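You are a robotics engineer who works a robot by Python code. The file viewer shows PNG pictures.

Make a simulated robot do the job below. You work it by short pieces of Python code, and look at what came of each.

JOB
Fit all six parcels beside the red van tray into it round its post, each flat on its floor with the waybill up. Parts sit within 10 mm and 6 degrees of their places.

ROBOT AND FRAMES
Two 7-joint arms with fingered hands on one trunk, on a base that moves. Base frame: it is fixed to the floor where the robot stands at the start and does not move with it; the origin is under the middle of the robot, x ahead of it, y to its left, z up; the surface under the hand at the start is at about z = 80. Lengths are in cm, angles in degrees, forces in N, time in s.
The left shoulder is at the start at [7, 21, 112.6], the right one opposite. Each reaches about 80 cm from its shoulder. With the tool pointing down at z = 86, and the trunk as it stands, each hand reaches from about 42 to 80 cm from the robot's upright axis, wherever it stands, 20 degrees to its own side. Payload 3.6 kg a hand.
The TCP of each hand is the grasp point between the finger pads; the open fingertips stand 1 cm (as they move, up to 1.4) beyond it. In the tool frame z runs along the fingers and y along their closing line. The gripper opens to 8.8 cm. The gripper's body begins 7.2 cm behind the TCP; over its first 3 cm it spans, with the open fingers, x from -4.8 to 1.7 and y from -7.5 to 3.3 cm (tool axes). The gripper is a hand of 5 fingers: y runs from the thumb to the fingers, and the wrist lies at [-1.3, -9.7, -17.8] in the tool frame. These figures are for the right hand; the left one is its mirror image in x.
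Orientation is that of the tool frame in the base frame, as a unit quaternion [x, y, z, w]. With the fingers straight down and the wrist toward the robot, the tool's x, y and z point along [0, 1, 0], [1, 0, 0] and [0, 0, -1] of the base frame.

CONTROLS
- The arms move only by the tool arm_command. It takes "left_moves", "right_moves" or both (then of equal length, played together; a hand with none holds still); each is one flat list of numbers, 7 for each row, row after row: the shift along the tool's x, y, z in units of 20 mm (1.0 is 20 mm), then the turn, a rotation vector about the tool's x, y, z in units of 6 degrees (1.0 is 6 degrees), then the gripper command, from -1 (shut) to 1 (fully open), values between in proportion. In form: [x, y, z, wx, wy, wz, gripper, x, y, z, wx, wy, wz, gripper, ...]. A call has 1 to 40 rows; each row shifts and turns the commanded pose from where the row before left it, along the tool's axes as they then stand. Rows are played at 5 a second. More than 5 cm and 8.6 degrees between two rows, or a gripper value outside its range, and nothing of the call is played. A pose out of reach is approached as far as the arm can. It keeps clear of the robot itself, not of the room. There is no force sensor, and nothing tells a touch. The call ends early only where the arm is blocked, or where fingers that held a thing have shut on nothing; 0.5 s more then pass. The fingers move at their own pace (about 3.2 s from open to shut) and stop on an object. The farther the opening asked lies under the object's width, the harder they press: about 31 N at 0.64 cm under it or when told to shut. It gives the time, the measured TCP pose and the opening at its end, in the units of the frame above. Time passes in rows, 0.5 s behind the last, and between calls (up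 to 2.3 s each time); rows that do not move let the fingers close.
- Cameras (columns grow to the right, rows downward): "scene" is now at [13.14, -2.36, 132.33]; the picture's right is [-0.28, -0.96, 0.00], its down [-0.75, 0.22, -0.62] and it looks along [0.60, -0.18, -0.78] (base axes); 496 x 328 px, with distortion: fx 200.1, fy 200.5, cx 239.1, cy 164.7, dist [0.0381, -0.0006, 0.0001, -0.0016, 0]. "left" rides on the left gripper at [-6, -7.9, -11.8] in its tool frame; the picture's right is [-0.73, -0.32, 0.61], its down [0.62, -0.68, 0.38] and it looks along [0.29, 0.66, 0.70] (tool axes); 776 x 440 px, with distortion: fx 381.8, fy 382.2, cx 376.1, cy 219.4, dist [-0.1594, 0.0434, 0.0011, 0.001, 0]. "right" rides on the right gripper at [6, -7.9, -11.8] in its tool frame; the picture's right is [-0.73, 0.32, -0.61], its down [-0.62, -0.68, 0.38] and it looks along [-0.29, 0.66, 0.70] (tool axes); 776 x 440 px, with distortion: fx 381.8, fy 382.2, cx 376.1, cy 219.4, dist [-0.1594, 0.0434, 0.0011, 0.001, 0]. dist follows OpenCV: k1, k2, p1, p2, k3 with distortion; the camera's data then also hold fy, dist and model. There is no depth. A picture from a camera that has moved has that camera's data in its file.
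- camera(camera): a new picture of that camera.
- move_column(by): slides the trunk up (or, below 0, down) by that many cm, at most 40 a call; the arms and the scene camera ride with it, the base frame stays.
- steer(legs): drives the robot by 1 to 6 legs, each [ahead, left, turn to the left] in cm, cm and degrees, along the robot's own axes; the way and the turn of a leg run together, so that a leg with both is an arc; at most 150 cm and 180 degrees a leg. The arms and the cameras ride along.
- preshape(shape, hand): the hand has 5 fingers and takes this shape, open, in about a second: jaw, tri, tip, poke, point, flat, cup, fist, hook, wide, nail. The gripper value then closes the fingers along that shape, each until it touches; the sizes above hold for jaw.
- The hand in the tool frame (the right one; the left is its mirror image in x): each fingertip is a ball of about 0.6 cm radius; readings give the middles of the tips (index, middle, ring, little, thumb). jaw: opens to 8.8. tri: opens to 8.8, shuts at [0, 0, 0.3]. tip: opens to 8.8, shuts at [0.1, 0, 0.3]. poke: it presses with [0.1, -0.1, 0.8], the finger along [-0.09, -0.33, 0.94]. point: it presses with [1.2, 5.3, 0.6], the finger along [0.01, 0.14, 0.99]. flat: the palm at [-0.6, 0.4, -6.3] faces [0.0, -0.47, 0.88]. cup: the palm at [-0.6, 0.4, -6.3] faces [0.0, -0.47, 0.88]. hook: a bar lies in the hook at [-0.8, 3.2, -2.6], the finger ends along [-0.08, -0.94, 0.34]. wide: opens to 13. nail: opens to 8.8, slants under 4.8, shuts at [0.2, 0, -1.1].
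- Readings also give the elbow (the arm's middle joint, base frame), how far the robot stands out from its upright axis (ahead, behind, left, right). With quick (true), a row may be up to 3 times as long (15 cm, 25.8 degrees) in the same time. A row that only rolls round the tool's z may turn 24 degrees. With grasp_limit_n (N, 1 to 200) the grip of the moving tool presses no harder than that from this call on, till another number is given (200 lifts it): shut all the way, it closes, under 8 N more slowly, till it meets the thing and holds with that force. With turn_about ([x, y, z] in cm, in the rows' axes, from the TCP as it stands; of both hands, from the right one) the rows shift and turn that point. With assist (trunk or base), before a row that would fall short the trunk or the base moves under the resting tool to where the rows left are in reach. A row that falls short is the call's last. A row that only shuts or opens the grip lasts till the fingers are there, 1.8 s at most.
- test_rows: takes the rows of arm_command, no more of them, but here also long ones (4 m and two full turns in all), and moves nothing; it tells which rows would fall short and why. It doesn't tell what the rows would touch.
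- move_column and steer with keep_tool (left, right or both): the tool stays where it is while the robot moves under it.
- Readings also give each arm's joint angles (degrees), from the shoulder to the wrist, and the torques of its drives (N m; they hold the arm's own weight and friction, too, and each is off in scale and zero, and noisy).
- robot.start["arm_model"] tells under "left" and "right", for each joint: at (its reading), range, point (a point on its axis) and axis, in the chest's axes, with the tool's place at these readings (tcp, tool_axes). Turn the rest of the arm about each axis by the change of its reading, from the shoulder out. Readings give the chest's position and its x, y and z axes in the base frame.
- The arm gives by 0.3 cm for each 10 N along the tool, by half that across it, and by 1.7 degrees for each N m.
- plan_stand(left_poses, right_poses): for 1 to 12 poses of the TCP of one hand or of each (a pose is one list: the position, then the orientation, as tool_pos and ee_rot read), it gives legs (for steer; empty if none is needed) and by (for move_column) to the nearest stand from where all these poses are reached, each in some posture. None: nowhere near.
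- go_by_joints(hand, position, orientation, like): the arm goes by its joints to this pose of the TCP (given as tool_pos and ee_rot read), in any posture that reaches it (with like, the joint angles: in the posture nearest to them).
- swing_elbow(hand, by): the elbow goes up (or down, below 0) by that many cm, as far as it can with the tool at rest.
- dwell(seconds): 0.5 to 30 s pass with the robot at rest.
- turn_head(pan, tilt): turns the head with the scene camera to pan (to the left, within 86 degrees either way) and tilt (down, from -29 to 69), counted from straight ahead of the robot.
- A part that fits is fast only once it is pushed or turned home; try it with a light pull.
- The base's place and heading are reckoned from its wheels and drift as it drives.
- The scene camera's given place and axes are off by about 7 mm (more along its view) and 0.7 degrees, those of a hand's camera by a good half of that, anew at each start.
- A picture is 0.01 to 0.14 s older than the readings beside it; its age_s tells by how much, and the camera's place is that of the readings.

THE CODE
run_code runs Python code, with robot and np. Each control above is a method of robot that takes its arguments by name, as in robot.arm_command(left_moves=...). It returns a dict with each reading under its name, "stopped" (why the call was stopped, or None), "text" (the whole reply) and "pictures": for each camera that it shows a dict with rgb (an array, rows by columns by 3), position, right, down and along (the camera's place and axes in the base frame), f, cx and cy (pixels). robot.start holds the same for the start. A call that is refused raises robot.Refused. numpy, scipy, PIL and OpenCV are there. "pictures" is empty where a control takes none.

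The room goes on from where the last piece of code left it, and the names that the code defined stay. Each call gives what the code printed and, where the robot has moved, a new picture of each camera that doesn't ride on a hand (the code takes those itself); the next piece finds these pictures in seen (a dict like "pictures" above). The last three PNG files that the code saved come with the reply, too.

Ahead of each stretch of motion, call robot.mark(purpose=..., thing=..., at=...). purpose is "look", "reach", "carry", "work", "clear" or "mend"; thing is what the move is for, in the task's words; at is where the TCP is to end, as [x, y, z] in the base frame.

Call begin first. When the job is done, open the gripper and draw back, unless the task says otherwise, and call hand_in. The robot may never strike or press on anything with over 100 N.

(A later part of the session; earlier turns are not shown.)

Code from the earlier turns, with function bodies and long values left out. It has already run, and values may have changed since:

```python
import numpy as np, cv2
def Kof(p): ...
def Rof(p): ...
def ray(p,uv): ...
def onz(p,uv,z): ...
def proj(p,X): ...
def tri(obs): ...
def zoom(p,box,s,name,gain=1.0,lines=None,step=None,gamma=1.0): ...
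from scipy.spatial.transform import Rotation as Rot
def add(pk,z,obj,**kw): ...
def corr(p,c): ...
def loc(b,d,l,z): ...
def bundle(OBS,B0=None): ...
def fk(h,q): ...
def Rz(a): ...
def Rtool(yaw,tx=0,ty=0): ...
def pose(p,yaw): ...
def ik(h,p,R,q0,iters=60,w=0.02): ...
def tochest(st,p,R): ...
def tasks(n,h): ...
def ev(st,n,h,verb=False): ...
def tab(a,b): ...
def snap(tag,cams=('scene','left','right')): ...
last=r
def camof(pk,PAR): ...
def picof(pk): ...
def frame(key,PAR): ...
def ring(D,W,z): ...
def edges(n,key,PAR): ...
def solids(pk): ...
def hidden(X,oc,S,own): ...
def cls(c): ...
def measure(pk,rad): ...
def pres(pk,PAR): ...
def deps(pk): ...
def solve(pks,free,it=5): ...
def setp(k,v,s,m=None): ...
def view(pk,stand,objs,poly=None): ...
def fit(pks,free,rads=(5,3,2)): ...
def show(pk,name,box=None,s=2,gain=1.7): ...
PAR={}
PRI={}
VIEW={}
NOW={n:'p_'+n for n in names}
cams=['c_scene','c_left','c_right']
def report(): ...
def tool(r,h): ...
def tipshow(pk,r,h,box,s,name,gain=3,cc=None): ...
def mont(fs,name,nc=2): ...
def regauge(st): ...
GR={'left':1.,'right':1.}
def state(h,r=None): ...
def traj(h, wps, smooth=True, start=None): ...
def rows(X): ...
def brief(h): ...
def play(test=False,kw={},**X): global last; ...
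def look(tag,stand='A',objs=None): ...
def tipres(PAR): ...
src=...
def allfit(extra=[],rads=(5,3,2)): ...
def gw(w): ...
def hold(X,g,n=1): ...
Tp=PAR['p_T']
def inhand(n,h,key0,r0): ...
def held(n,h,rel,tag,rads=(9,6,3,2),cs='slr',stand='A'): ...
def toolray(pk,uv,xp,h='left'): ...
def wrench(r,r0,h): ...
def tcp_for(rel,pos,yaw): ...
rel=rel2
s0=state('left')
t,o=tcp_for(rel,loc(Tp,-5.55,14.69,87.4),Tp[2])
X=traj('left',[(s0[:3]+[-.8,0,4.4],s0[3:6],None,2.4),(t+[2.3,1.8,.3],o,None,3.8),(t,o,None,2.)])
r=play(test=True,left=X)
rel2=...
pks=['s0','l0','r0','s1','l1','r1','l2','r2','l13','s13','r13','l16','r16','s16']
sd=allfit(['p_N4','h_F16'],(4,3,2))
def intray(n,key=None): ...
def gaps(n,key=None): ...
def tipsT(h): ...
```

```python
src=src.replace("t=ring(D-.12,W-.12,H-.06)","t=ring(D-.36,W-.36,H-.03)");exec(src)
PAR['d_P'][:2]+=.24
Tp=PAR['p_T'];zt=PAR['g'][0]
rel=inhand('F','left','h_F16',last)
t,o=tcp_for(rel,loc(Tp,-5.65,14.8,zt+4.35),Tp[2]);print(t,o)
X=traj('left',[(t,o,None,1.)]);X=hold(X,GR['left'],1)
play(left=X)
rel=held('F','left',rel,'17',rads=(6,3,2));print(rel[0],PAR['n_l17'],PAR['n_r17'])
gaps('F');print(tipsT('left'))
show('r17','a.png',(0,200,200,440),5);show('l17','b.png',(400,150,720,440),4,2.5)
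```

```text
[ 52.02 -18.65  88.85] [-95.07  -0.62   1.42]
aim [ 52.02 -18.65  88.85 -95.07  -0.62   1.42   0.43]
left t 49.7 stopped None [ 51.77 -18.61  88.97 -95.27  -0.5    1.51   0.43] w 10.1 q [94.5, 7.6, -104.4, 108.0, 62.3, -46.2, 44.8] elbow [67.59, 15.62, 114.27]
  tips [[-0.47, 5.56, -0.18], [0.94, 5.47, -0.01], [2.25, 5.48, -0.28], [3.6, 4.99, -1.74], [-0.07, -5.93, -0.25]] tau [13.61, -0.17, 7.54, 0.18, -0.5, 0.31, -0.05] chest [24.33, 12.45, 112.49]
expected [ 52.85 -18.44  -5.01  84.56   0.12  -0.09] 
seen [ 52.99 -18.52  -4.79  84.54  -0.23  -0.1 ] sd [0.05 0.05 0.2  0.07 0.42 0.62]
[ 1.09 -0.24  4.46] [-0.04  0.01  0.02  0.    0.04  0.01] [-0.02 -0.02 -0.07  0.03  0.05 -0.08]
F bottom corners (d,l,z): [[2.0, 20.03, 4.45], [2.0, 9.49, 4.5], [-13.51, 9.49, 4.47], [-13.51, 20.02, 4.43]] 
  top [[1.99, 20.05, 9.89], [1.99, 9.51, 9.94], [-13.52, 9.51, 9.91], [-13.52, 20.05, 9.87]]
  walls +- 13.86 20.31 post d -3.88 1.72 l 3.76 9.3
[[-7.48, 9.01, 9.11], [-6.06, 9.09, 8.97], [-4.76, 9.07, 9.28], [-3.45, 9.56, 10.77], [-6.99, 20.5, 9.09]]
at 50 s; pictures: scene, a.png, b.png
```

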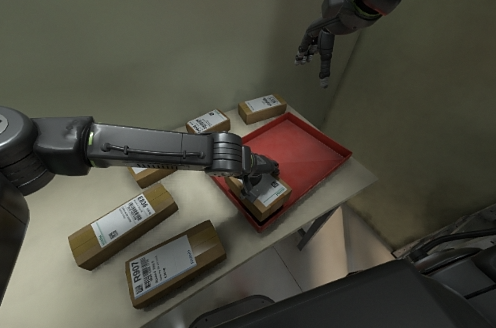

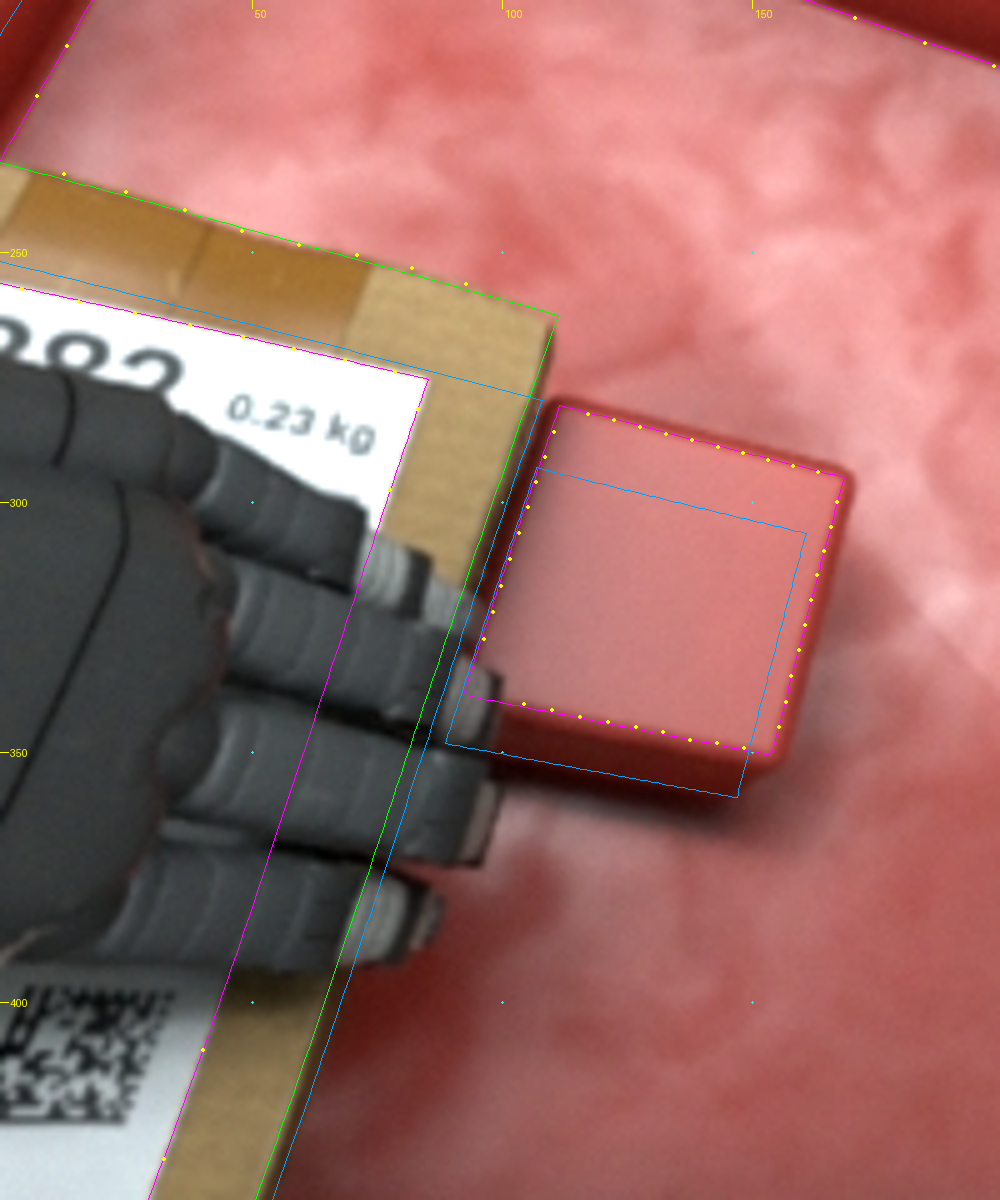

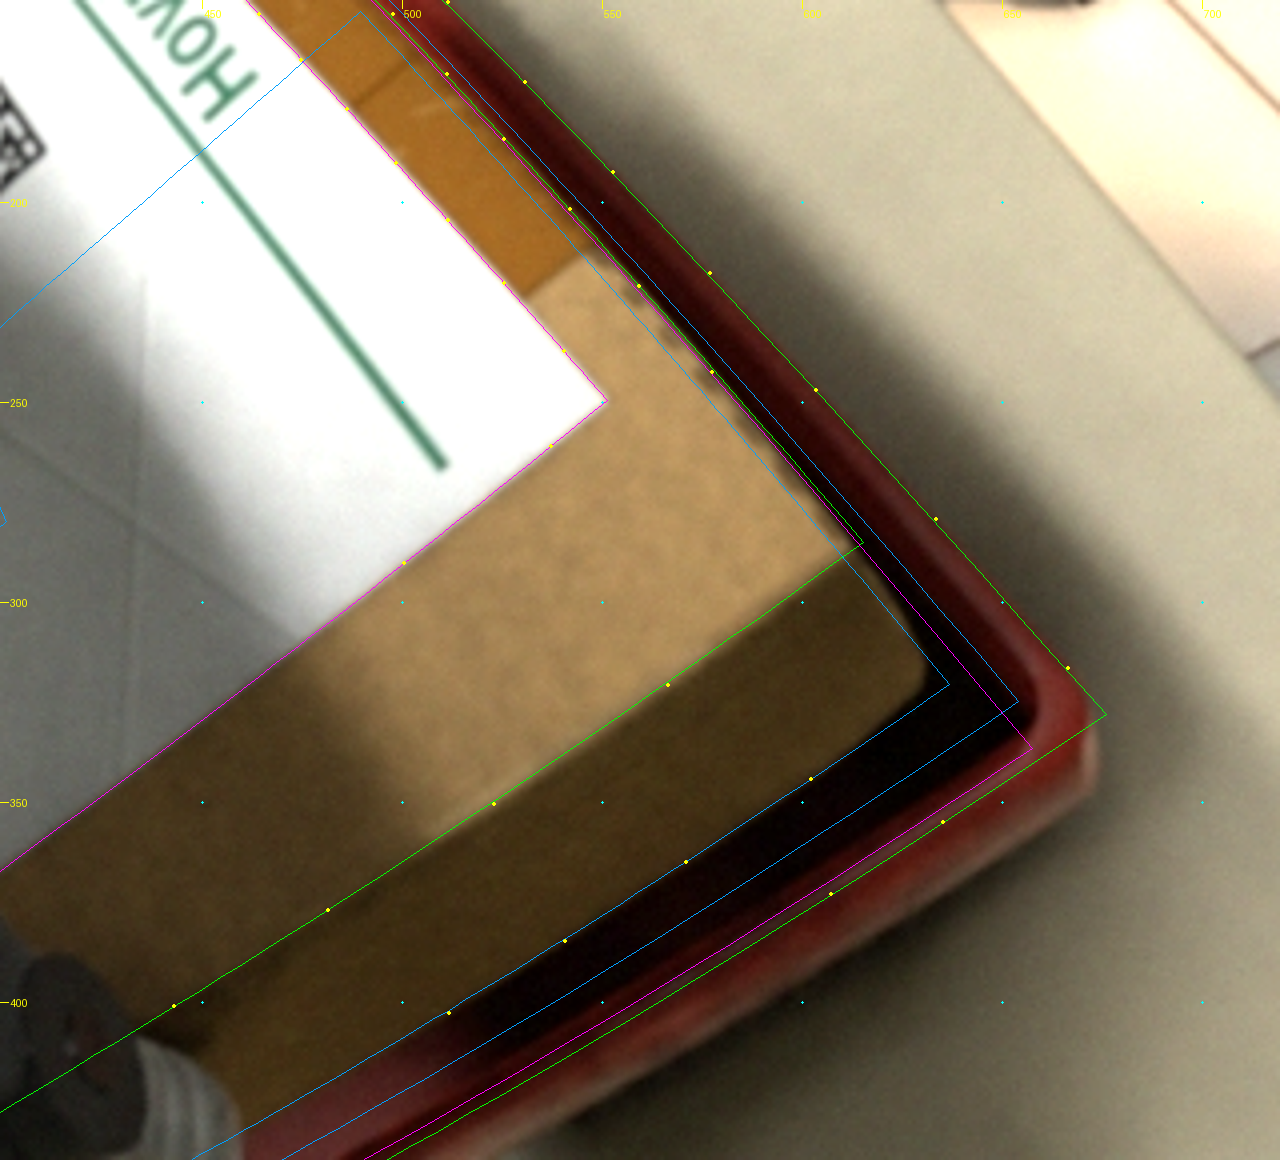

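```python
def dT(d,l,z): return Rz(PAR['p_T'][2])@[d,l,z]
s0=state('left')
X=traj('left',[(s0[:3]+dT(.05,0,-2.2),s0[3:6],None,.9),(s0[:3]+dT(-.28,.2,-4.05),s0[3:6],None,.8)]);X=hold(X,GR['left'],1)
play(left=X)
rel=held('F','left',rel,'18',rads=(6,3,2));print(rel[0],PAR['n_l18'],PAR['n_r18'])
gaps('F');print(tipsT('left'))
show('r18','a.png',(0,200,200,440),5);show('l18','b.png',gain=2.2)
```

```text
aim [ 51.51 -18.39  84.92 -95.27  -0.5    1.51   0.43]
left t 51.6 stopped None [ 51.67 -18.35  84.97 -95.27  -0.5    1.51   0.43] w 10.09 q [89.3, 7.2, -106.9, 106.8, 55.4, -45.1, 46.8] elbow [67.83, 15.67, 111.27]
  tips [[-0.57, 5.75, -0.25], [0.86, 5.62, 0.01], [2.38, 5.58, -0.33], [3.6, 4.99, -1.74], [-0.07, -5.93, -0.25]] tau [13.7, 1.02, 7.75, 0.87, -0.49, 0.37, -0.12] chest [24.33, 12.45, 112.49]
expected [ 52.89 -18.26  -4.79  80.54  -0.23  -0.1 ] 
seen [ 52.78 -18.29  -4.81  80.53  -0.15  -0.42] sd [0.06 0.08 0.22 0.09 0.68 0.75]
[ 0.98 -0.2   4.46] [ 0.04 -0.02 -0.   -0.01 -0.04 -0.02] [-0.02 -0.01 -0.07  0.02  0.06 -0.08]
F bottom corners (d,l,z): [[1.77, 20.24, 0.49], [1.78, 9.7, 0.52], [-13.73, 9.7, 0.41], [-13.73, 20.23, 0.38]] 
  top [[1.73, 20.25, 5.93], [1.74, 9.71, 5.96], [-13.77, 9.71, 5.85], [-13.77, 20.25, 5.82]]
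  walls +- 13.86 20.31 post d -3.88 1.72 l 3.76 9.3
[[-7.7, 9.07, 5.18], [-6.27, 9.19, 4.95], [-4.76, 9.22, 5.33], [-3.57, 9.81, 6.77], [-7.11, 20.75, 5.09]]
at 52 s; pictures: scene, a.png, b.png
```

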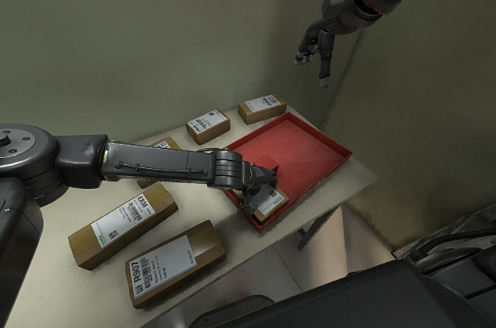

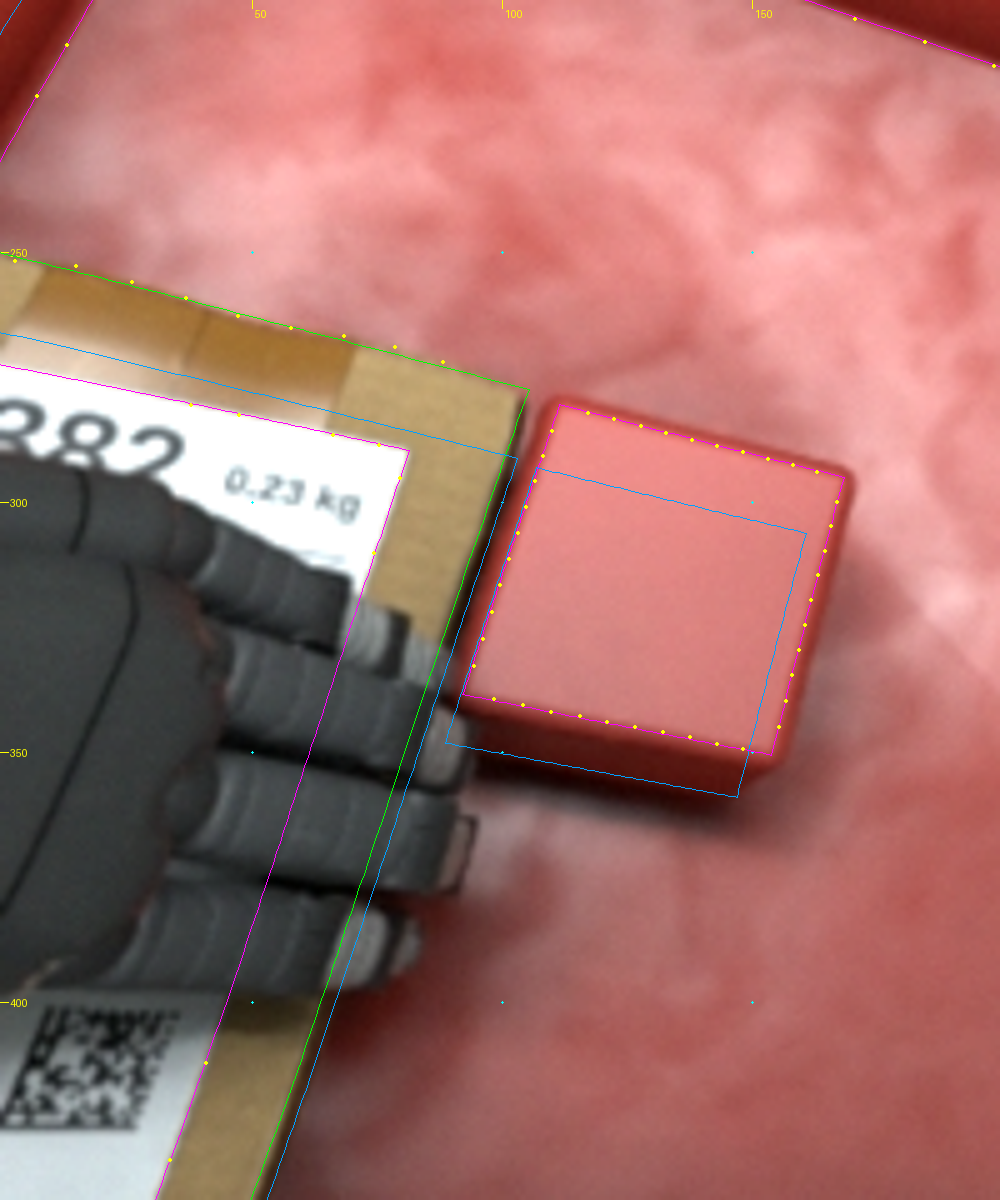

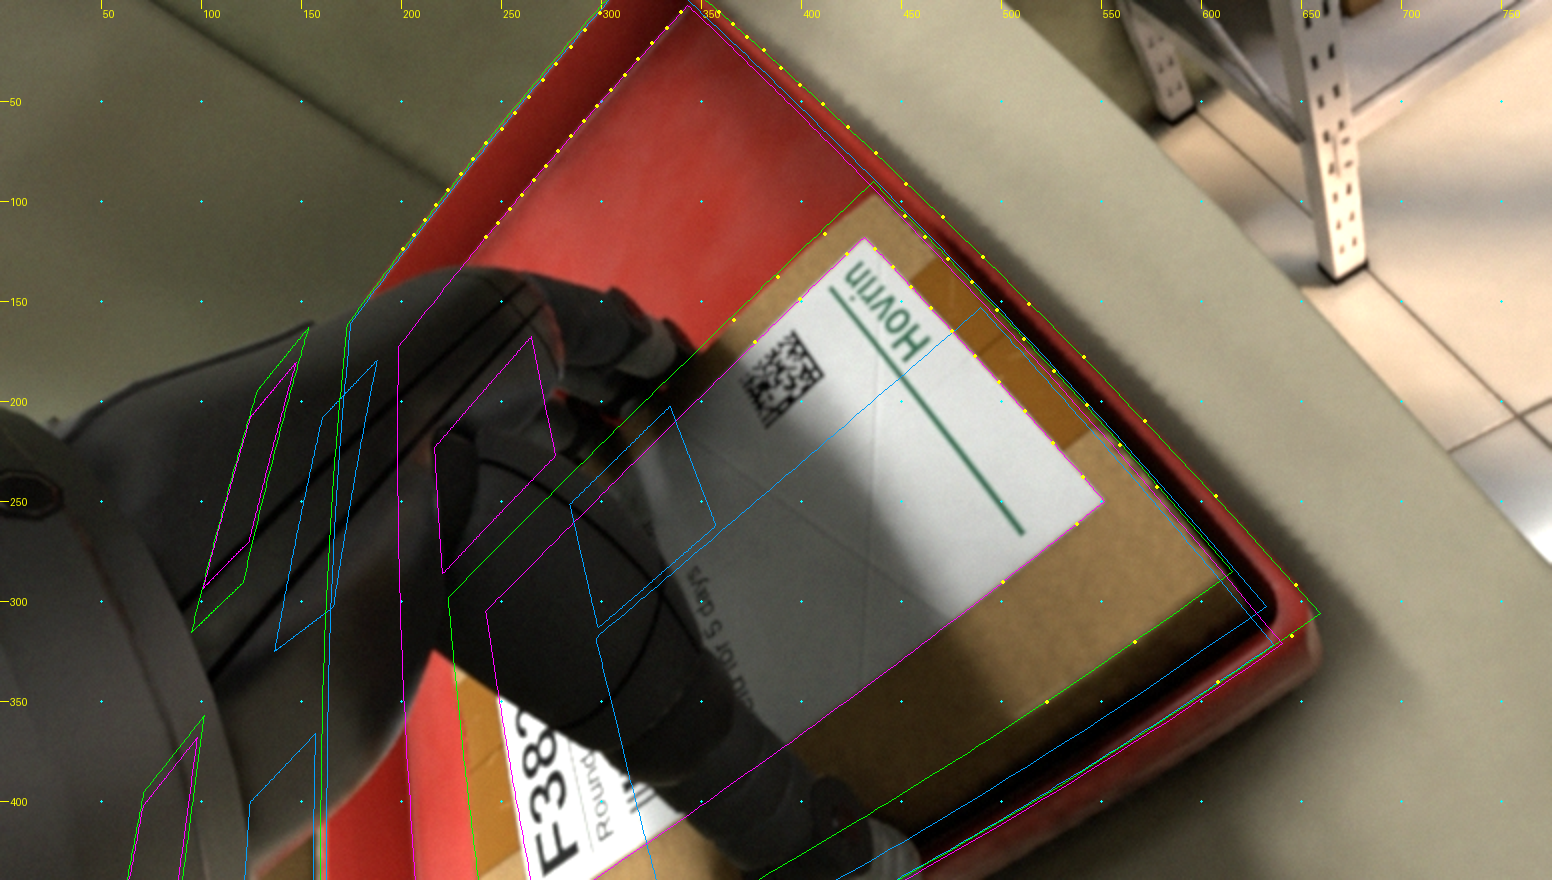

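```python
pN=PAR['p_N4'];yN=pN[2]-90;bN=[pN[0],pN[1],yN]
oL=(yN+3.2,0,-20);oR=(yN-3.2,0,20)
s0=state('left');s1=s0.copy();s1[6]=gw(11.8)
XL=np.r_[[s0,s1],traj('left',[(s0[:3]+[0,0,3.6],s0[3:6],None,1.8),(loc(bN,0,10.1,88.0),oL,gw(5.5),3.6)],start=s1)]
XR=traj('right',[(loc(bN,0,-10.1,88.0),oR,gw(5.5),3.)])
XR=np.r_[np.repeat(XR[:1],max(0,len(XL)-len(XR)),0),XR]
r=play(test=True,left=XL,right=XR)
st=(24.3,12.5,-26.6,0)
for h,o,sg in (('left',oL,1),('right',oR,-1)):
    q=last[h+'_joint angles']
    for p in (loc(bN,0,sg*8,84.4),loc(bN,0,sg*8,91.5),loc(Tp,7.8,11.8+sg*8,91.5),loc(Tp,7.8,11.8+sg*8,85)):
        q,e,m=ik(h,*tochest(st,p,Rtool(*o)),q);print(h,q.round(),round(e,3),round(m))
```

```text
19 right hand would fall short: row 14, 15, 16, 17, 18, 19 (row 14: joint 1, 2 at its end (1 is at the shoulder); short by 2.8 cm and 2.0 degrees; another posture of the arm reaches the last pose; with assist the robot looks for a place from which the rows are in reach)
left fingertips at the last pose, as now bent (base frame): [[90.7, 5.4, 88.2], [90.6, 6.6, 87.5], [90.7, 8.1, 87.3], [90.1, 9.8, 88.2], [79.0, 6.0, 88.2]]
right fingertips at the last pose, as now bent (base frame): [[88.4, -14.1, 88.2], [88.3, -15.4, 87.6], [88.1, -16.8, 87.4], [87.7, -18.5, 88.5], [78.5, -13.3, 88.1]]
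left [ 69.  52. -85. 105.  37. -61.  98.] 0.0 20
left [ 85.  53. -93. 108.  48. -64.  98.] 0.0 17
left [ 108.    9. -117.  108.   57.  -71.  142.] 0.0 10
left [  96.    9. -117.  105.   46.  -73.  143.] 0.001 8
right [-66. 147.  49.  82.  79. -15.  71.] 1.33 0
right [-66. 147.  57.  80.  95. -24.  55.] 1.046 0
right [-59. 133.  35.  97. 129. -18.   6.] 0.001 7
right [-65. 139.  29.  94. 158.  -9. -22.] 0.001 1
at 52 s; pictures: scene
```

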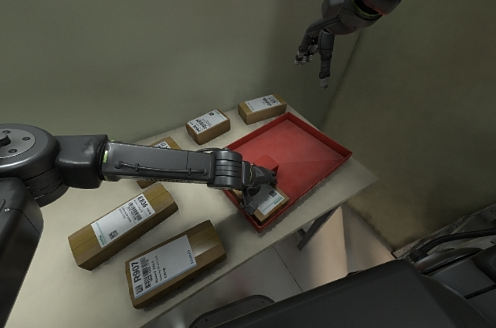

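```python
def world(st,p): return Rz(st[2])@p+[st[0],st[1],112.5+st[3]]
q=[85,20,-95,65,70,-65,70]
for p in (loc(bN,0,-8,84.4),loc(bN,0,-8,91.5),loc(Tp,7.8,3.8,91.5),loc(Tp,7.8,3.8,85)):
    q,e,m=ik('right',*tochest(st,p,Rtool(*oR)),q);print(q.round(),round(e,3),round(m))
pr=loc(bN,-3,-11,95)
qR,e,m=ik('right',*tochest(st,pr,Rtool(*oR)),[85,20,-85,65,70,-65,70]);print(qR,e,m)
q0=np.array(last['right_joint angles'])
for u in np.linspace(0,1,11):
    t,R,pts,_=fk('right',q0+u*(qR-q0));print(round(u,1),world(st,t),'elbow',world(st,pts[3]),'wrist',world(st,pts[5]),(Rz(st[2])@R)[:,2])
```

```text
[ 70.  13. -78.  62.  66. -46.  37.] 0.0 35
[ 78.  15. -79.  67.  71. -52.  40.] 0.0 29
[ 72.  58. -75.  97.  86. -50.  24.] 0.0 31
[ 61.  56. -70.  94.  81. -46.  21.] 0.0 35
[ 84.    23.87 -82.98  77.29  75.89 -52.59  43.09] 7.940096100673546e-05 28.406330788119824
0.0 [ 53.89 -33.13 113.73] elbow [ 15.47 -32.53 132.  ] wrist [ 44.61 -29.91 131.49] [ 0. -0. -1.]
0.1 [ 51.27 -39.97 113.84] elbow [ 11.27 -34.34 127.64] wrist [ 40.27 -36.9  130.62] [ 0.14  0.09 -0.99]
0.2 [ 49.37 -44.9  111.51] elbow [  8.93 -35.91 122.34] wrist [ 36.99 -42.52 127.41] [ 0.26  0.19 -0.95]
0.3 [ 49.34 -47.59 107.45] elbow [  8.7  -37.24 116.74] wrist [ 35.85 -46.45 122.58] [ 0.34  0.29 -0.89]
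0.4 [ 51.66 -47.83 102.76] elbow [ 10.57 -38.28 111.51] wrist [ 37.41 -48.43 117.2 ] [ 0.39  0.4  -0.83]
0.5 [ 56.1  -45.64  98.52] elbow [ 14.31 -38.9  107.25] wrist [ 41.54 -48.31 112.41] [ 0.39  0.5  -0.78]
0.6 [ 61.84 -41.24  95.51] elbow [ 19.49 -38.97 104.45] wrist [ 47.51 -46.02 109.06] [ 0.35  0.57 -0.74]
0.7 [ 67.85 -35.14  93.95] elbow [ 25.52 -38.34 103.39] wrist [ 54.29 -41.69 107.57] [ 0.27  0.61 -0.75]
0.8 [ 73.19 -28.1   93.63] elbow [ 31.77 -36.85 104.09] wrist [ 60.78 -35.66 107.79] [ 0.17  0.59 -0.79]
0.9 [ 77.41 -21.04  94.09] elbow [ 37.63 -34.43 106.39] wrist [ 66.13 -28.45 109.25] [ 0.09  0.5  -0.86]
1.0 [ 80.51 -14.83  95.  ] elbow [ 42.57 -31.05 109.91] wrist [ 69.93 -20.75 111.28] [ 0.05  0.34 -0.94]
at 52 s; pictures: none, as the robot has not moved
```

```python
robot.mark(purpose='clear',thing='parcel F382',at=[float(v) for v in XL[5][:3]])
play(left=XL[:2])
robot.mark(purpose='reach',thing='parcel N570',at=[float(v) for v in loc(bN,0,9,84.4)])
play(left=XL[2:])
robot.mark(purpose='reach',thing='parcel N570',at=[float(v) for v in loc(bN,0,-9,84.4)])
pr=loc(bN,-1.5,-10.5,93)
qR,e,m=ik('right',*tochest(st,pr,Rtool(*oR)),[85,20,-85,65,70,-65,70])
last=robot.go_by_joints(hand='right',position=[float(v) for v in pr],orientation=[float(v) for v in Rot.from_matrix(Rtool(*oR)).as_quat()],like=[float(v) for v in qR])
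brief('right')
NOW['F']='p_Fin';setp('p_Fin',PAR['h_F18'][:3],[3,3,10]);look('19')
sd=fit(['s19','l19','r19'],['p_N4','p_Fin','n_s19','n_l19','n_r19'],(8,5,3,2));print(PAR['p_N4'],PAR['n_l19'],PAR['n_r19']);gaps('F')
show('l19','a.png');show('r19','b.png');show('s19','c.png',(50,60,370,320),4,1.3)
```

```text
aim [ 51.67 -18.35  84.97 -95.27  -0.5    1.51   0.82]
left t 52.8 stopped None [ 51.62 -18.37  85.19 -95.27  -0.5    1.51   0.82] w 11.95 q [89.3, 7.2, -106.9, 106.8, 55.4, -45.2, 46.7] elbow [67.83, 15.67, 111.27]
  tips [[-0.44, 6.34, -0.84], [0.89, 6.56, -0.58], [2.3, 6.59, -0.9], [3.7, 6.07, -2.69], [0.02, -6.66, -0.79]] tau [13.17, 0.48, 6.67, 0.83, -0.41, 0.2, -0.08] chest [24.31, 12.46, 112.49]
aim [ 85.11   5.98  88.    -1.17   0.   -20.    -0.15]
left t 57.5 stopped None [ 85.01   5.97  88.02  -1.4    0.08 -20.03  -0.15] w 5.54 q [85.0, 56.4, -98.8, 109.4, 43.7, -58.6, 101.0] elbow [67.88, 41.14, 110.4]
  tips [[-0.55, 3.26, 0.37], [0.88, 3.31, 0.36], [2.32, 3.3, 0.0], [3.61, 3.53, -1.04], [0.01, -3.37, 0.27]] tau [12.17, 0.51, 6.98, 0.97, -0.56, 0.0, -0.04] chest [24.3, 12.55, 112.51]
right t 61.4 stopped None [ 82.02 -14.4   93.04  -7.5    0.02  20.25   1.  ] w 8.77 q [82.2, 21.1, -82.9, 73.0, 75.2, -50.7, 41.2] elbow [43.47, -29.75, 108.91]
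  tips [[0.52, 4.84, 0.18], [-0.79, 5.06, 0.35], [-2.3, 5.01, 0.0], [-3.62, 4.76, -1.57], [0.03, -5.0, 0.14]] tau [16.15, 0.39, 6.65, 1.28, -0.08, 0.56, -0.02] chest [24.3, 12.67, 112.48]
[84.31 -4.13 85.6 ] [ 0.    0.1  -0.1   0.05 -0.04 -0.01] [ 0.01 -0.03  0.16 -0.03 -0.07 -0.04]
F bottom corners (d,l,z): [[1.63, 20.3, 0.37], [1.75, 9.76, 0.37], [-13.76, 9.6, 0.37], [-13.87, 20.13, 0.37]] 
  top [[1.63, 20.3, 5.81], [1.75, 9.76, 5.81], [-13.76, 9.6, 5.81], [-13.87, 20.13, 5.81]]
  walls +- 13.86 20.31 post d -3.88 1.72 l 3.76 9.3
at 61 s; pictures: scene, a.png, b.png, c.png
```

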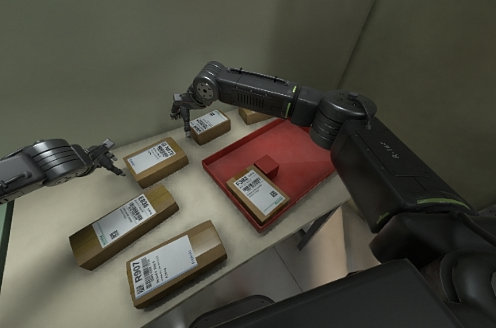

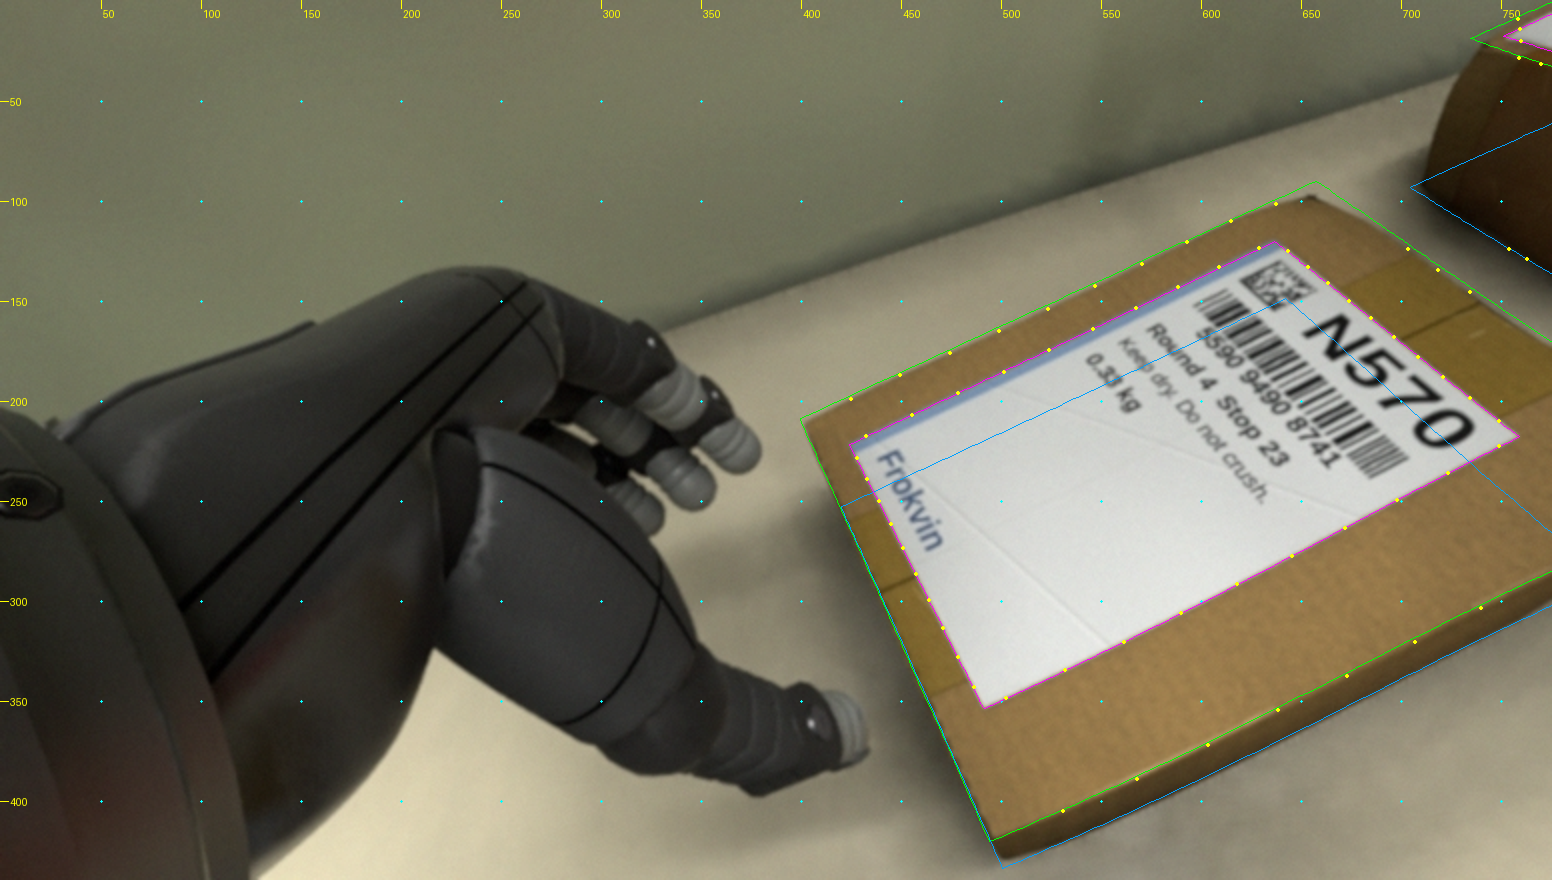

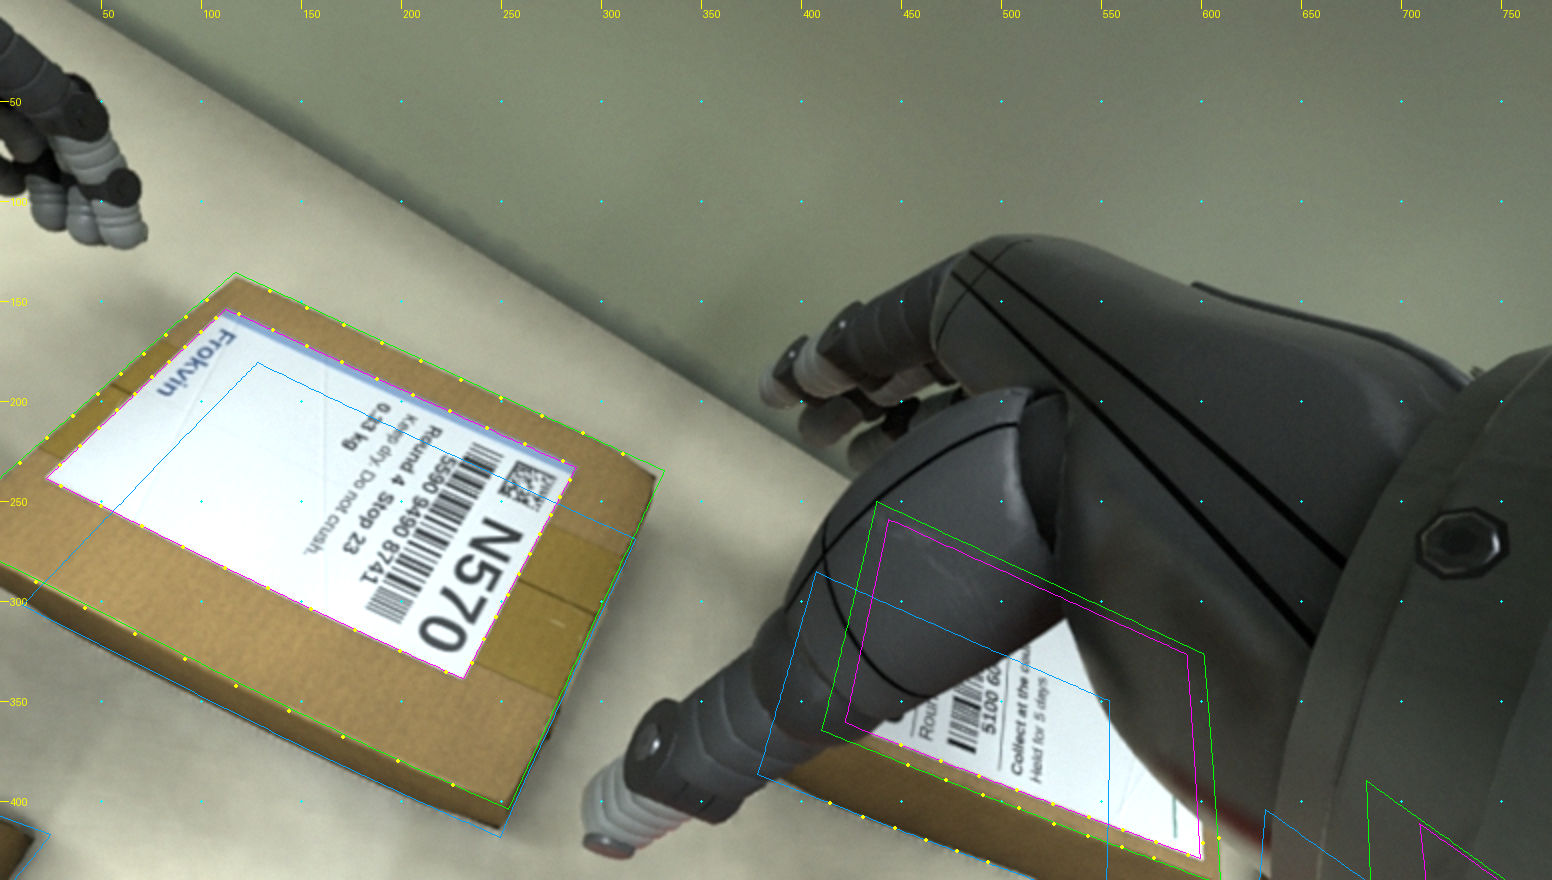

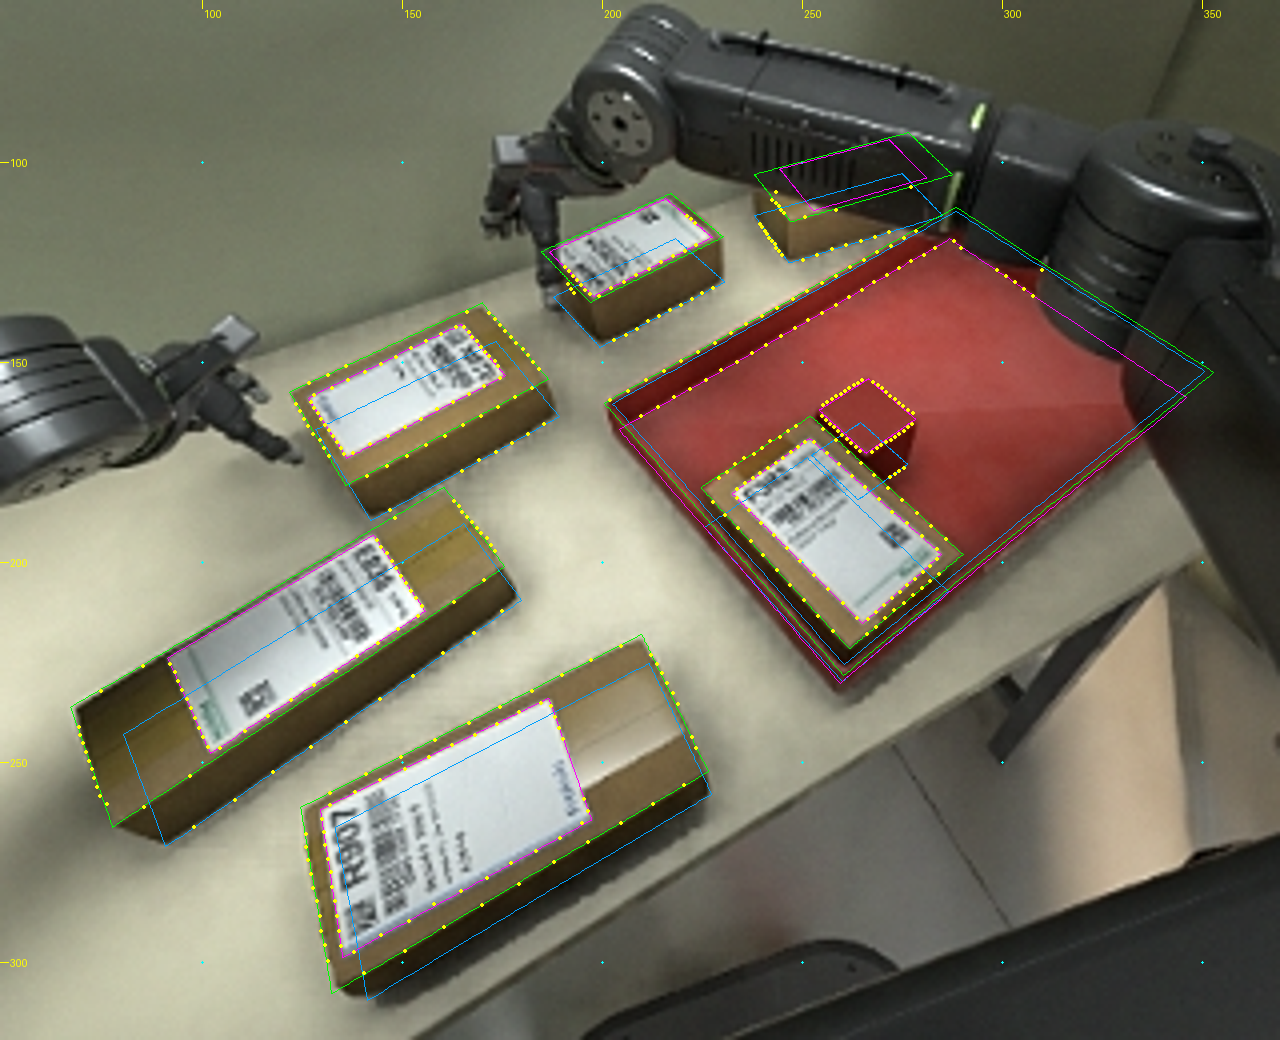

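```python
pks+=['l19','r19','s19']
sd=allfit(['p_N4','h_F16','p_Fin'],(4,3,2));report()
for k in cams+['g','tip','n_l19','n_r19']: print(k,PAR[k],sd[k])
Tp=PAR['p_T'];zt=PAR['g'][0]
pN=PAR['p_N4'];yN=pN[2]-90;bN=[pN[0],pN[1],yN];oL=(yN+3.7,0,-20);oR=(yN-3.7,0,20)
hl=PAR['d_N'][0]/2+.94;zg=zt+PAR['d_N'][2]-.65
tau0={h:np.array(last[h+'_joint torques']) for h in ('left','right')}
XR=traj('right',[(loc(bN,0,-hl-.7,88),oR,.25,2.2),(loc(bN,0,-hl-.6,zg),oR,.25,1.6)]);XR[1:,6]=.25
XL=traj('left',[(loc(bN,0,hl+.6,zg),oL,None,3.8/(len(XR)-3))])
n=max(len(XL),len(XR));pad=lambda x,n:np.r_[x,np.repeat(x[-1:],n-len(x),0)]
XL=pad(XL,n);XR=pad(XR,n)
XL=np.r_[XL,traj('left',[(loc(bN,0,hl-.9,zg),oL,None,.52)],start=XL[-1])[1:]]
XR=np.r_[XR,traj('right',[(loc(bN,0,-hl+.9,zg),oR,None,.52)],start=XR[-1])[1:]]
r=play(test=True,left=XL,right=XR)
if 'every row is in reach' in r['text'] and 'short' not in r['text']:
    play(left=XL,right=XR)
    for h in tau0: print(h,wrench(last,tau0[h],h)[:2])
    NOW['N']='p_N5';setp('p_N5',PAR['p_N4'],[3,3,10]);look('20')
    sd=fit(['s20','l20','r20'],['p_N5','n_s20','n_l20','n_r20'],(8,5,3,2));print(PAR['p_N5'],PAR['n_l20'],PAR['n_r20'])
    show('l20','a.png');show('r20','b.png')
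```

```text
g [80.09  0.44  0.63] inner 27.66 40.5 H 3.81 post [5.6  5.55 6.15] gaps near far left right [ 9.98 12.08 10.98 23.97]
F [15.5  10.54  5.45] [-0.45 -0.15  1.72 13.03  7.61] [ 52.71 -18.28  -4.16]
N [16.5  11.52  4.83] [ 0.83 -0.54  0.63 13.02  7.6 ] [84.33 -4.12 85.75]
E [ 8.57 23.55  5.03] [ 0.01  0.24  0.26  7.59 13.03] [70.25 11.46 -2.09]
R [ 9.51 20.5   4.73] [ 0.13  2.92 -1.47  7.6  13.02] [ 53.39   7.21 -14.31]
U [ 8.58 14.49  5.57] [ 0.05  0.13  0.4   7.61 13.03] [ 85.99 -26.99  -4.85]
S [ 8.51 18.45  5.1 ] [ 0.18 -0.07 -0.37  7.61 13.04] [ 79.85 -50.66 -18.67]
T [ 57.53 -33.7   -4.79]
c_scene [-0.35 -0.26 -1.63 -0.23 -0.18 -0.19] [0.11 0.13 0.12 0.1  0.1  0.09]
c_left [ 0.19  0.11 -0.07  0.23  0.09 -0.05] [0.07 0.06 0.11 0.09 0.08 0.09]
c_right [ 0.16  0.49  0.46  0.06 -0.12 -0.02] [0.07 0.07 0.11 0.09 0.08 0.08]
g [80.09  0.44  0.63] [0.14 0.06 0.02]
tip [-0.06] [0.09]
n_l19 [-0.01  0.07 -0.08  0.03 -0.03 -0.01] [0.05 0.05 0.05 0.09 0.09 0.08]
n_r19 [ 0.   -0.04  0.1  -0.04 -0.05 -0.05] [0.05 0.05 0.05 0.09 0.08 0.07]
12 every row is in reach
left fingertips at the last pose, as now bent (base frame): [[88.2, 3.4, 83.9], [88.3, 4.8, 83.5], [88.4, 6.2, 83.3], [88.5, 7.8, 83.8], [81.5, 4.0, 83.9]]
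right fingertips at the last pose, as now bent (base frame): [[88.7, -12.6, 84.2], [88.6, -13.9, 83.6], [88.4, -15.3, 83.4], [87.9, -17.0, 84.5], [78.8, -11.7, 84.1]]
aim [ 84.94   4.15  84.28  -0.55   0.   -20.    -0.15]
left t 64.4 stopped None [ 84.87   4.57  84.2    0.25   0.12 -19.63  -0.15] w 5.42 q [79.9, 52.1, -98.8, 105.5, 38.1, -58.4, 105.6] elbow [68.52, 39.37, 108.57]
  tips [[-0.18, 3.29, 0.26], [0.95, 3.27, 0.36], [2.32, 3.3, 0.0], [3.61, 3.53, -1.04], [0.41, -3.42, 0.22]] tau [12.84, -5.41, 8.66, 4.24, -0.34, 2.8, 0.17] chest [24.26, 12.81, 112.56]
aim [ 83.71 -12.39  84.28  -7.95   0.    20.     0.25]
right t 64.4 stopped None [ 83.78 -13.01  84.29  -8.56   0.07  19.51   0.25] w 5.4 q [74.0, 14.3, -84.3, 62.5, 69.6, -43.6, 39.4] elbow [44.83, -26.59, 104.57]
  tips [[0.17, 3.3, 0.23], [-0.87, 3.38, 0.28], [-2.29, 3.4, -0.05], [-3.68, 3.6, -1.03], [-0.38, -3.38, 0.24]] tau [13.68, -8.96, 6.3, 7.1, 1.83, 1.91, 0.28] chest [24.26, 12.81, 112.56]
left (array([ 9.53,  3.73, -3.17]), array([ 0.22,  0.59, -0.37]))
right (array([-12.41,   3.31,  -6.83]), array([ 0.73, -0.24,  0.17]))
[84.36 -4.18 85.79] [-0.02 -0.03 -0.07 -0.02 -0.    0.02] [-0.02  0.01 -0.02  0.01  0.01 -0.04]
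at 64 s; pictures: scene, a.png, b.png
```

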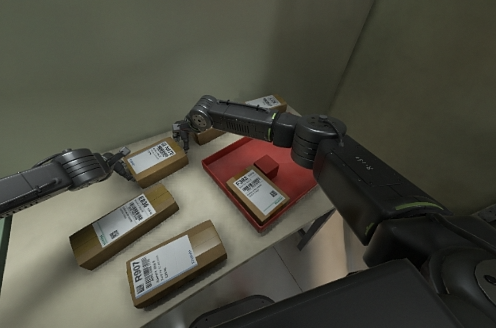

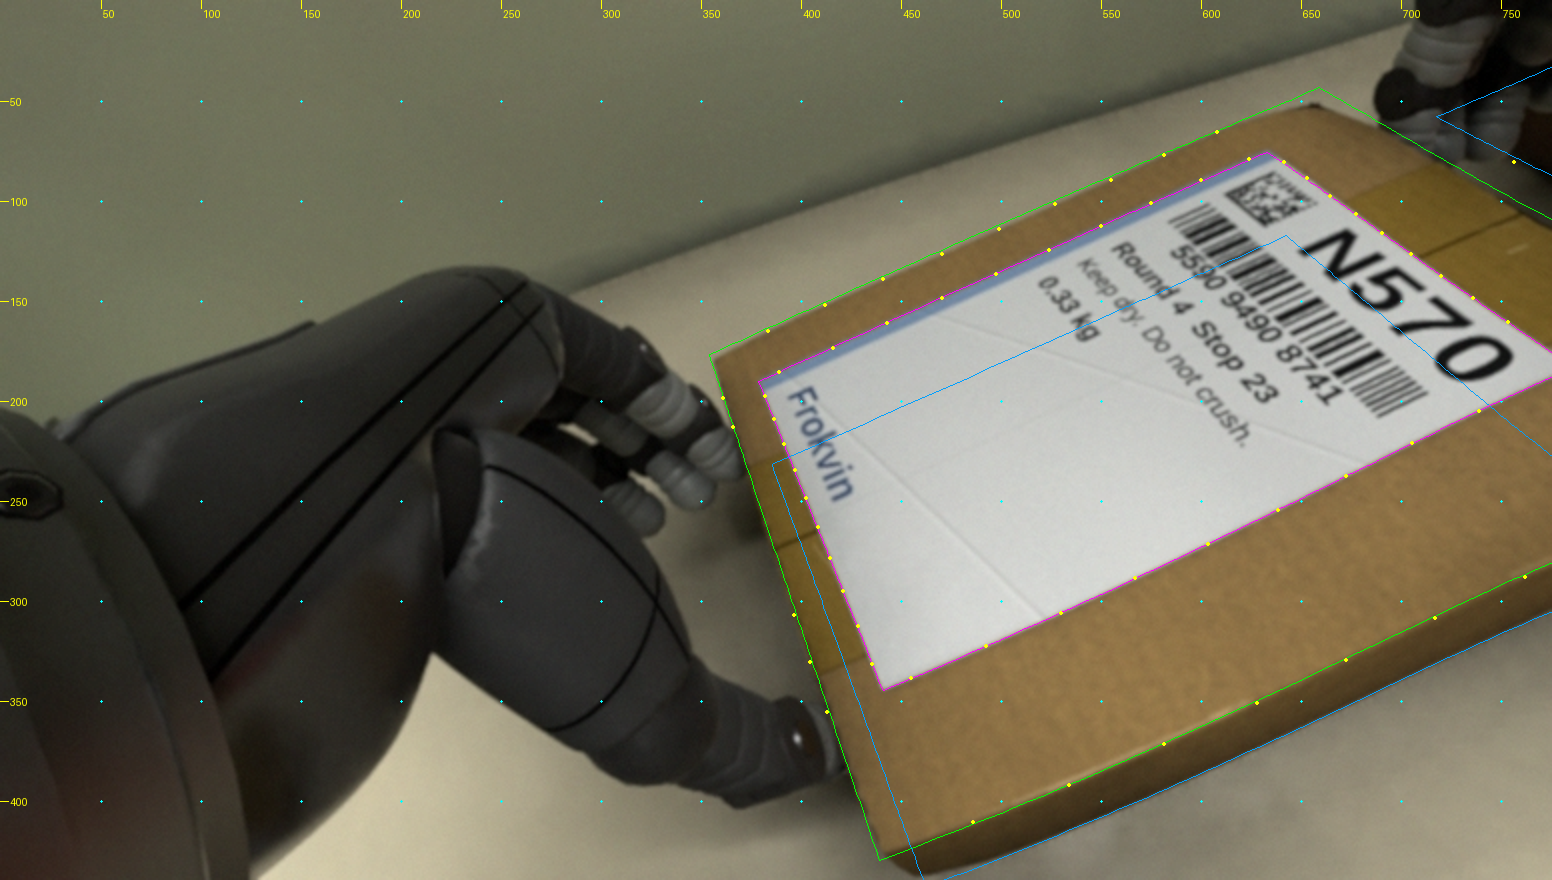

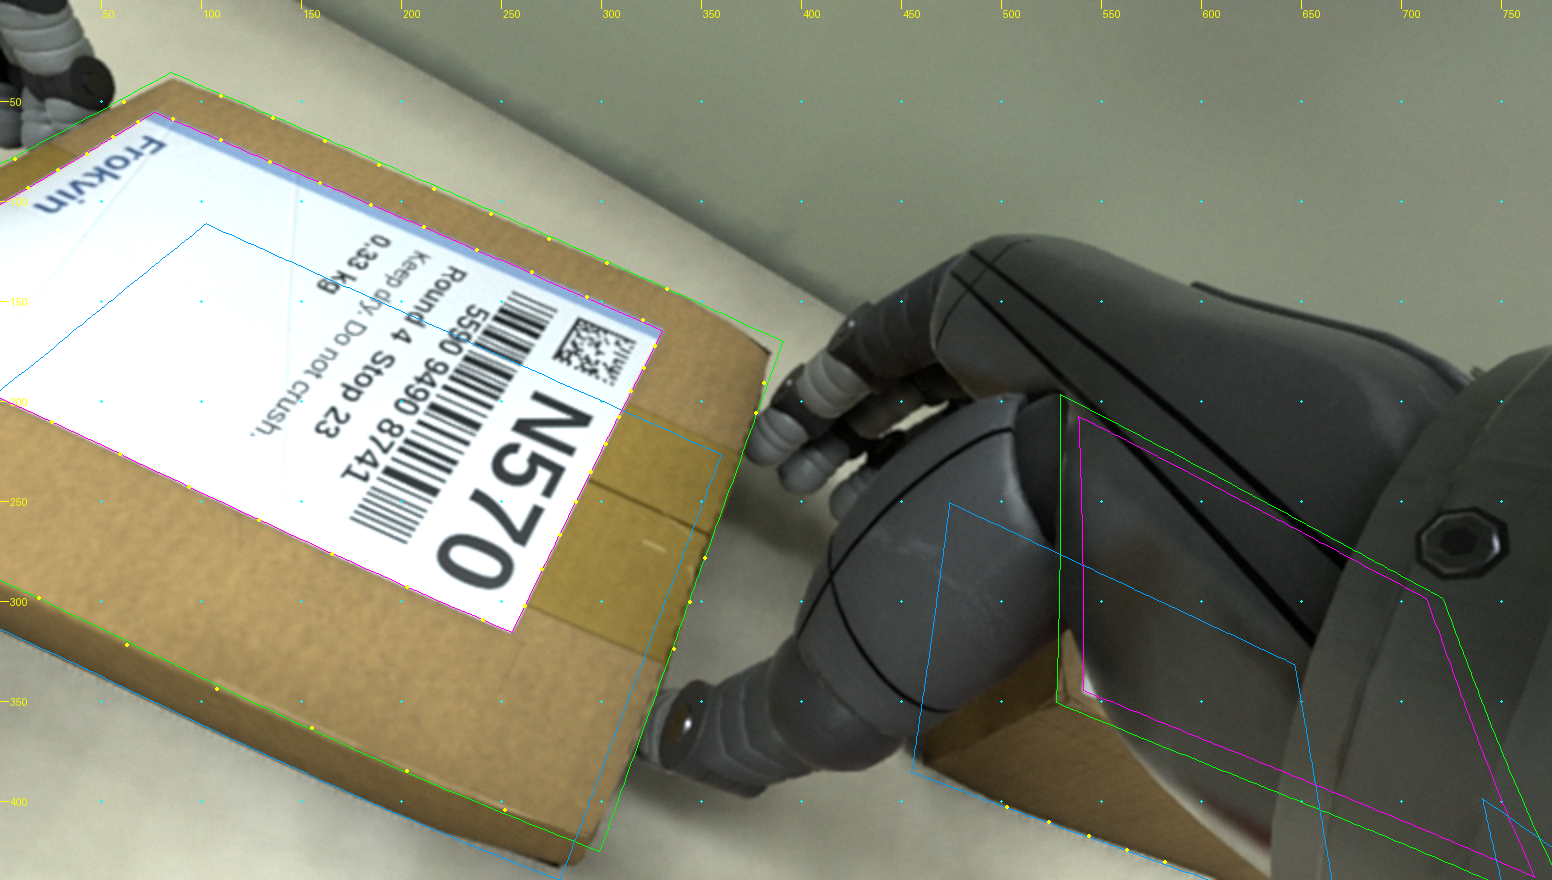

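```python
robot.mark(purpose='carry',thing='parcel N570',at=[float(v) for v in loc(Tp,7.9,3,84.7)])
rel=inhand('N','right','p_N5',last)
cL,cR=XL[-1].copy(),XR[-1].copy()
def both(wps,test=False,extra=0):
    global cL,cR
    # wps: (shift of the pair, squeeze per side, cm per row)
    Z=np.zeros(7);X=traj('left',[(np.array(d,float),(0,0,0),s,v) for d,s,v in wps],start=Z)
    X=pad(X,len(X)+extra);ax=(cL[:3]-cR[:3]);ax/=np.linalg.norm(ax)
    A=np.tile(cL,(len(X),1));Bq=np.tile(cR,(len(X),1))
    A[:,:3]+=X[:,:3]-X[:,6:7]*ax;Bq[:,:3]+=X[:,:3]+X[:,6:7]*ax
    if test: return play(test=True,left=A,right=Bq)
    play(left=A,right=Bq);cL,cR=A[-1].copy(),Bq[-1].copy()
both([([0,0,.3],.25,.3),([0,0,2.3],.25,1.)])
rel2=held('N','right',rel,'21',rads=(14,9,6,3,2));print(rel[0],rel2[0])
show('r21','b.png');show('s21','c.png',(50,60,370,320),4,1.3)
```

```text
aim [ 84.92   3.9   86.58  -0.55   0.   -20.    -0.15]
left t 66.1 stopped None [ 85.19   4.57  86.22   0.49   0.33 -19.3   -0.15] w 4.56 q [83.4, 52.5, -99.1, 106.8, 41.7, -60.4, 104.4] elbow [68.36, 39.21, 109.59]
  tips [[-0.01, 3.48, 0.35], [0.96, 2.89, 0.34], [2.32, 3.3, 0.0], [3.61, 3.53, -1.04], [0.68, -2.19, 0.05]] tau [15.87, -10.0, 11.37, 5.54, -0.46, 4.39, 0.26] chest [24.4, 12.72, 112.67]
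aim [ 83.73 -12.14  86.58  -7.95   0.    20.     0.25]
right t 66.1 stopped None [ 83.82 -13.07  86.47  -8.89   0.03  19.27   0.25] w 5.73 q [76.9, 15.4, -85.4, 65.1, 70.3, -45.0, 41.7] elbow [44.64, -27.33, 105.81]
  tips [[0.44, 3.15, 0.28], [-0.87, 3.38, 0.28], [-2.29, 3.4, -0.05], [-3.68, 3.6, -1.03], [0.16, -3.62, 0.25]] tau [14.85, -13.87, 8.31, 9.6, 3.01, 2.8, 0.46] chest [24.4, 12.72, 112.67]
expected [84.46 -4.26 85.46 82.24 -0.03  0.24] 
seen [84.6  -3.94 84.1  82.25 -0.08  0.76] sd [0.04 0.04 0.14 0.05 0.21 0.19]
[ 6.91 -0.73  6.9 ] [ 7.23 -0.64  7.  ]
at 66 s; pictures: scene, b.png, c.png
```

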